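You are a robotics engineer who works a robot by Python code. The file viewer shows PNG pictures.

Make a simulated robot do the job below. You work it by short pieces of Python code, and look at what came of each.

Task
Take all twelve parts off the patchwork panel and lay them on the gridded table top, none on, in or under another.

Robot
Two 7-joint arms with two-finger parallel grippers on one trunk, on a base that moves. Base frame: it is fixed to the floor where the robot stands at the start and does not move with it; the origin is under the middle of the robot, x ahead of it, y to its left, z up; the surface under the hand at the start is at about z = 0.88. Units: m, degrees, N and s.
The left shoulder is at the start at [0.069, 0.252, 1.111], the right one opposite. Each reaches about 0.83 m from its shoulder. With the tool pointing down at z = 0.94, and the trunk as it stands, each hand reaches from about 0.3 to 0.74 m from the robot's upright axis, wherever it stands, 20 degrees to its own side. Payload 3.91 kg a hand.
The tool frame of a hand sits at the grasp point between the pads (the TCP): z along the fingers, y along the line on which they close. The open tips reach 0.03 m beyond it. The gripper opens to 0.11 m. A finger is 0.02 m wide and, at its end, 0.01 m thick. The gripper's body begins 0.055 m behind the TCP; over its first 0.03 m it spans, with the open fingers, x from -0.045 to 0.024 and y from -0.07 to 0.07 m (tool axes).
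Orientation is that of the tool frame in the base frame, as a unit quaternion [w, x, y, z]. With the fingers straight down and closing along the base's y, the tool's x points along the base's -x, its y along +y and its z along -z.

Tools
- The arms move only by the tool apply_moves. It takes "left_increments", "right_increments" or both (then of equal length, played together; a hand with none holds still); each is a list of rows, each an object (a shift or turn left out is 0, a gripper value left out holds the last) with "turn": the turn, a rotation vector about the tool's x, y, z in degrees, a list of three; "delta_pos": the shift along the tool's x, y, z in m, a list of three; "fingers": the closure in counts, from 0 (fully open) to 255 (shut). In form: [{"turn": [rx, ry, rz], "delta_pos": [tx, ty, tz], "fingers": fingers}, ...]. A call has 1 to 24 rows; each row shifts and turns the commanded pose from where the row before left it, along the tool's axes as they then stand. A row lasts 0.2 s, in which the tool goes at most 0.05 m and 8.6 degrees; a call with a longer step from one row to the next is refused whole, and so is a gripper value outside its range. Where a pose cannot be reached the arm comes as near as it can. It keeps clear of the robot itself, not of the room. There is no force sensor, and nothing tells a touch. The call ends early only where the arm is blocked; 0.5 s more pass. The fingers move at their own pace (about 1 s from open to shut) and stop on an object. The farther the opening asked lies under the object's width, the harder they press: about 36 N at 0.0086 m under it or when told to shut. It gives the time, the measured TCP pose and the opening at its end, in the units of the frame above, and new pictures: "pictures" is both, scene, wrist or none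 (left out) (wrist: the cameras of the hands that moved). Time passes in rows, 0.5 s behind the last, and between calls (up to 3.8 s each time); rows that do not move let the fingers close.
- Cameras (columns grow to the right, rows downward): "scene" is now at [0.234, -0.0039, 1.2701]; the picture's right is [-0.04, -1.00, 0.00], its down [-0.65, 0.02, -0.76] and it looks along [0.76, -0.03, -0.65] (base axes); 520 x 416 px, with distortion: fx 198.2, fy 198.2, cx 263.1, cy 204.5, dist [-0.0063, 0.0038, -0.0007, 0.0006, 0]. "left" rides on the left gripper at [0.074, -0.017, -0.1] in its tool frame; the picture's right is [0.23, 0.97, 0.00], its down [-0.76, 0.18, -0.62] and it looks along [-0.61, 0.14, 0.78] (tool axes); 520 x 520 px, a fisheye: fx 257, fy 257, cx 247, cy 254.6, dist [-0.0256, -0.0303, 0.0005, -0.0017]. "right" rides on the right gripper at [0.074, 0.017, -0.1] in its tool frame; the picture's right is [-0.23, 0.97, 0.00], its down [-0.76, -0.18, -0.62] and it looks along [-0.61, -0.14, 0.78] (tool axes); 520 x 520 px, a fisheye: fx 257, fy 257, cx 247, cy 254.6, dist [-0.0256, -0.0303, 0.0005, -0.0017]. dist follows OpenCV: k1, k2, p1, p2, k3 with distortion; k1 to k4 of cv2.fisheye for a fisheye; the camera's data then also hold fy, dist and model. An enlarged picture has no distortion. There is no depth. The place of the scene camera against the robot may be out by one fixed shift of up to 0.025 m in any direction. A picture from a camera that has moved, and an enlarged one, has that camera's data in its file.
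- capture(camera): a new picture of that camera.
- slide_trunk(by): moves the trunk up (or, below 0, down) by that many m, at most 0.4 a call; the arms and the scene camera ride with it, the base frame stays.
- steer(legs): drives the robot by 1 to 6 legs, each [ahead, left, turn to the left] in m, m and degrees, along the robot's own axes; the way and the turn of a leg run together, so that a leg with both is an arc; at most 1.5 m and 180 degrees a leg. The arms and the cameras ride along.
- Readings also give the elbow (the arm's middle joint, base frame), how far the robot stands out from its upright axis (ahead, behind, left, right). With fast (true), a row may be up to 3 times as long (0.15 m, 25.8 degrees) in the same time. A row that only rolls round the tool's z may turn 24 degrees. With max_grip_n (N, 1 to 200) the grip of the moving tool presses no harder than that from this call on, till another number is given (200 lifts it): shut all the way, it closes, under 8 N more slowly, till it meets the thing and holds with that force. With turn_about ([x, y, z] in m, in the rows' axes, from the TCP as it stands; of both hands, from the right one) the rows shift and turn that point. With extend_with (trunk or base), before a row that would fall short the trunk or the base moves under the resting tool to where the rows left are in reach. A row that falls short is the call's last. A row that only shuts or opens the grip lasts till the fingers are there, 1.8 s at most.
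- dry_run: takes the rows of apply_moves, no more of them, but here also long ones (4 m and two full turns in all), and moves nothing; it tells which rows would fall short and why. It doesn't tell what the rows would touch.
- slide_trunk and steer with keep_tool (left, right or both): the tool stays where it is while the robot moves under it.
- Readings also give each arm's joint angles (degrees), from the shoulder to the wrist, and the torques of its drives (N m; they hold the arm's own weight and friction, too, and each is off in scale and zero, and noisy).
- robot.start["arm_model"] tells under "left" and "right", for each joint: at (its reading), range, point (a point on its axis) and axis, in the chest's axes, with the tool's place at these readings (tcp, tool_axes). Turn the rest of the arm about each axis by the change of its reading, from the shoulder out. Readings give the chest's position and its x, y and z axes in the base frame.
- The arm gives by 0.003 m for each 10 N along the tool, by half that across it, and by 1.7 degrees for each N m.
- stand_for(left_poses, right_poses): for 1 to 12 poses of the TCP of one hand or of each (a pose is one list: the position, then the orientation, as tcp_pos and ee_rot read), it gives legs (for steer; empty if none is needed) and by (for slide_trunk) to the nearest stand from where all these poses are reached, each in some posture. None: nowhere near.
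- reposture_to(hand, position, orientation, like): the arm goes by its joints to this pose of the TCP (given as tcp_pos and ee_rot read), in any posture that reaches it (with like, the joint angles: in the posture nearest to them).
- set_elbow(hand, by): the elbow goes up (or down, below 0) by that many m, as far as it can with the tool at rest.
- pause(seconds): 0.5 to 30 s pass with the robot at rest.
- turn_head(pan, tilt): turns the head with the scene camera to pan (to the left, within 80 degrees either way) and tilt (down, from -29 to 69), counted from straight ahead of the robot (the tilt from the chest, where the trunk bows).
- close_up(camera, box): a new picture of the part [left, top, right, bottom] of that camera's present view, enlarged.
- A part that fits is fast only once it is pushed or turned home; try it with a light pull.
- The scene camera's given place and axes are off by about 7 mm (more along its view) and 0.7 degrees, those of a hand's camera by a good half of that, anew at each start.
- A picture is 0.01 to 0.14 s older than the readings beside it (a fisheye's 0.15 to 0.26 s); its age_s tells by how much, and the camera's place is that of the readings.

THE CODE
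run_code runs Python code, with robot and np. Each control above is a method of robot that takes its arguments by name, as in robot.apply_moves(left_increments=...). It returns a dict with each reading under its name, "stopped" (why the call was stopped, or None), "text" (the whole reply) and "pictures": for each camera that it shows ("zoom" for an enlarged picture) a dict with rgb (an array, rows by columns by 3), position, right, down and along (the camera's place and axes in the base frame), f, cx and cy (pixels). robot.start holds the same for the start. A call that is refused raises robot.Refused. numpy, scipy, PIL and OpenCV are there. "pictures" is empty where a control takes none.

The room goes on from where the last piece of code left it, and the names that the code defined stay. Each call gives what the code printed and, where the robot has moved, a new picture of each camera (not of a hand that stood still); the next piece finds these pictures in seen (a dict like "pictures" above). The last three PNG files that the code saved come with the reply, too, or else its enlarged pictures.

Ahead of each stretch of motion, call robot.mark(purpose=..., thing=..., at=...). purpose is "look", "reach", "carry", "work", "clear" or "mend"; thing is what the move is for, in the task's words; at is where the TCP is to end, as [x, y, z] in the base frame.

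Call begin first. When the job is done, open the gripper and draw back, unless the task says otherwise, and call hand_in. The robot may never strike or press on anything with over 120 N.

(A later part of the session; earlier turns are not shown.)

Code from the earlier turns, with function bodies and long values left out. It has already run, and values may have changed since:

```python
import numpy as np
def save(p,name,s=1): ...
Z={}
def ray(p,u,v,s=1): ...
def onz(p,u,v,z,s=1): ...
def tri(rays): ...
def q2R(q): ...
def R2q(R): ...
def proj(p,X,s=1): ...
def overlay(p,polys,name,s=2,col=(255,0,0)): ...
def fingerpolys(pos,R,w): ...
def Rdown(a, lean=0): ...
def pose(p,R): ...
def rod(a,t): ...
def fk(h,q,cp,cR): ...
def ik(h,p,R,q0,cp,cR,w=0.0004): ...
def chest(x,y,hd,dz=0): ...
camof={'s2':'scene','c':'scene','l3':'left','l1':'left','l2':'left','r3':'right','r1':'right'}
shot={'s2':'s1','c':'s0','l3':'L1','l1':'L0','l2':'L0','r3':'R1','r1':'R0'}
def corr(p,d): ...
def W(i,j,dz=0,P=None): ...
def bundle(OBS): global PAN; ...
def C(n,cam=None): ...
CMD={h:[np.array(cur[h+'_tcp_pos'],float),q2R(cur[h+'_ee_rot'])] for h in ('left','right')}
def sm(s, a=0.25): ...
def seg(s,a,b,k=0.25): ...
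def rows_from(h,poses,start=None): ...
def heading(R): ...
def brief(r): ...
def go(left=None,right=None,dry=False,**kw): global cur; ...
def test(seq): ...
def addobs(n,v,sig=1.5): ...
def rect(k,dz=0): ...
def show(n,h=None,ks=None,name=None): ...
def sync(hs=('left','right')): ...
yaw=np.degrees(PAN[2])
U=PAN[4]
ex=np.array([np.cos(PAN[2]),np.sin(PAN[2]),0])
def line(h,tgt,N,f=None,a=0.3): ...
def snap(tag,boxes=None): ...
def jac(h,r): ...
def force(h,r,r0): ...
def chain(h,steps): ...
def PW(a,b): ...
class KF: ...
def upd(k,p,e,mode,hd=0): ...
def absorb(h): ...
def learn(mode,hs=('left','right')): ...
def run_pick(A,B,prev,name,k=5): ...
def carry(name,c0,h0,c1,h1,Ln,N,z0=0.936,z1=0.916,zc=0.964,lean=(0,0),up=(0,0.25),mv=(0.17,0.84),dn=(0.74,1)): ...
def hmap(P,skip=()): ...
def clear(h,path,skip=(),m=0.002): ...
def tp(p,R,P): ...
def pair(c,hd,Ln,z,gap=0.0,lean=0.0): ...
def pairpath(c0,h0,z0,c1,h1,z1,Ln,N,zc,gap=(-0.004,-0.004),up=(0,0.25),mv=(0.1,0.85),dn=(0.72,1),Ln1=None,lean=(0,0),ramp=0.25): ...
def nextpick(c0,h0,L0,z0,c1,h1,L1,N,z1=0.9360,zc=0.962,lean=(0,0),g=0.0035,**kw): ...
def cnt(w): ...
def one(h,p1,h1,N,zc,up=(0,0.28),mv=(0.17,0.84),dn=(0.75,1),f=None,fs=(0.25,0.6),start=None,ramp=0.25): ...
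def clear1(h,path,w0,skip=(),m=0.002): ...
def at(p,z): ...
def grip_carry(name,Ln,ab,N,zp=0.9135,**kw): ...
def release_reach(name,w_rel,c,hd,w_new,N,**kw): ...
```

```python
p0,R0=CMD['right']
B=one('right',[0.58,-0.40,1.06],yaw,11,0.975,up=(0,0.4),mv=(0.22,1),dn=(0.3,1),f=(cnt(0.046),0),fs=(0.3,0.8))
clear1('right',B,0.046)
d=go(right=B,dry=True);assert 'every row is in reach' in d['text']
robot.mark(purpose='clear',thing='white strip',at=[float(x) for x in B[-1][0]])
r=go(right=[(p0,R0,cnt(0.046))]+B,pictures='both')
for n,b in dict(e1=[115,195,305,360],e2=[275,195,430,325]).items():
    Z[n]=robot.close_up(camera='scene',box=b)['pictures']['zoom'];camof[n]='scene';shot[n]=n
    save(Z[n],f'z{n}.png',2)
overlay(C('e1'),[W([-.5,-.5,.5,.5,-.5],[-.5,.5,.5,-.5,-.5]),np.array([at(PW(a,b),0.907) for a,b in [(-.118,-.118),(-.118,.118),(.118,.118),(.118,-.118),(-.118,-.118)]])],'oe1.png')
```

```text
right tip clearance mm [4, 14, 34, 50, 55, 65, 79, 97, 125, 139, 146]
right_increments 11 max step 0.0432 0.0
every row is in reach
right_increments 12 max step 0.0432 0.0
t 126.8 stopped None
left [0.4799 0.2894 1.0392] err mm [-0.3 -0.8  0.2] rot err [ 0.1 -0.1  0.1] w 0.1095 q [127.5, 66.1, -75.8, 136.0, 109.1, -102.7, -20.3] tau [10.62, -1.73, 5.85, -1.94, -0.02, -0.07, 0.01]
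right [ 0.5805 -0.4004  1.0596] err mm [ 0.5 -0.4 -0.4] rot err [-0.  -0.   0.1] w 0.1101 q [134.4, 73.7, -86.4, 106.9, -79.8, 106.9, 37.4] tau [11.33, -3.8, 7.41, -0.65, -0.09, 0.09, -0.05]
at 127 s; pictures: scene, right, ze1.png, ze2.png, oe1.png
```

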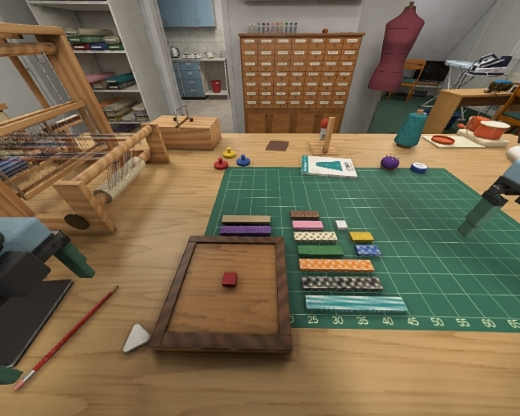

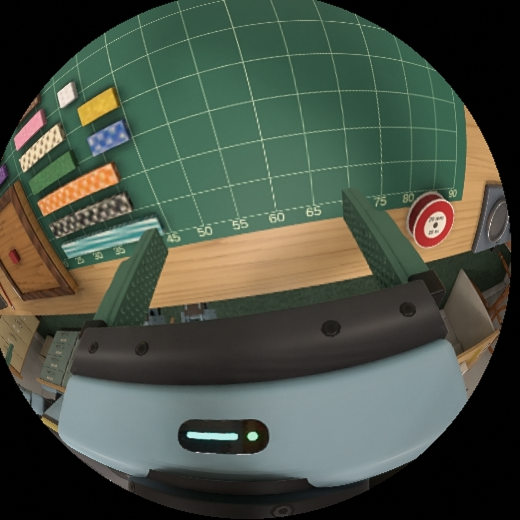

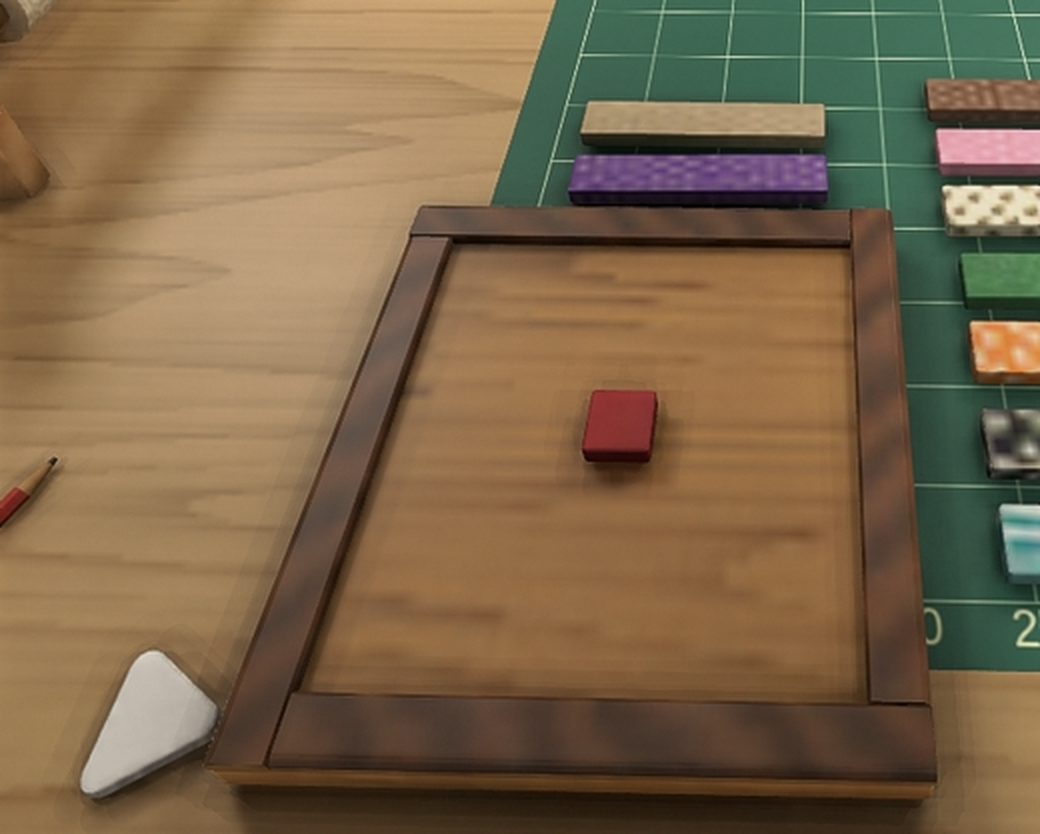

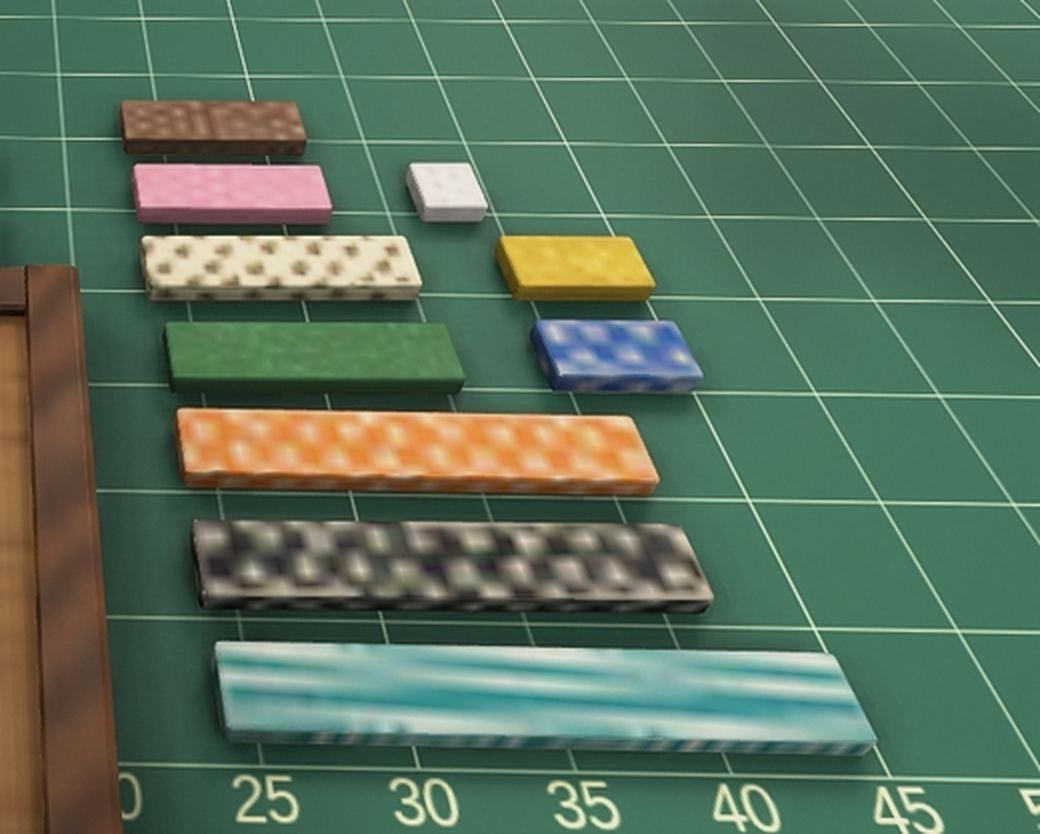

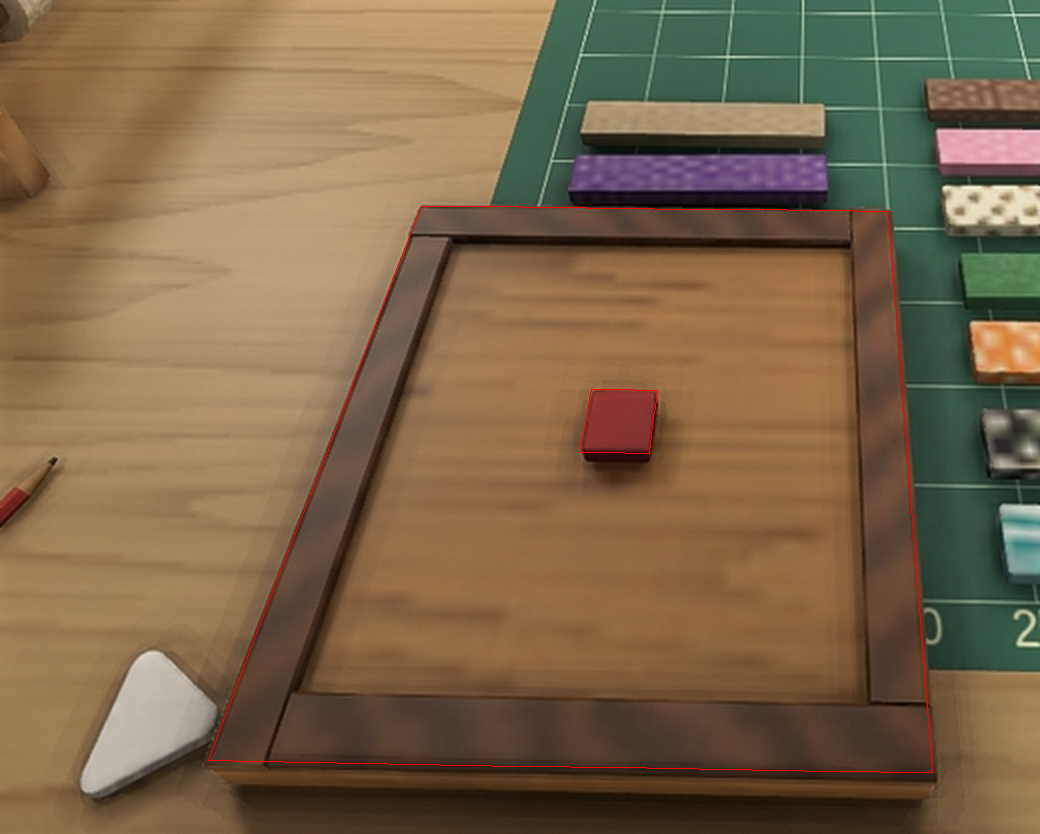

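Request:
hand_in()

```text
Handed in.
```

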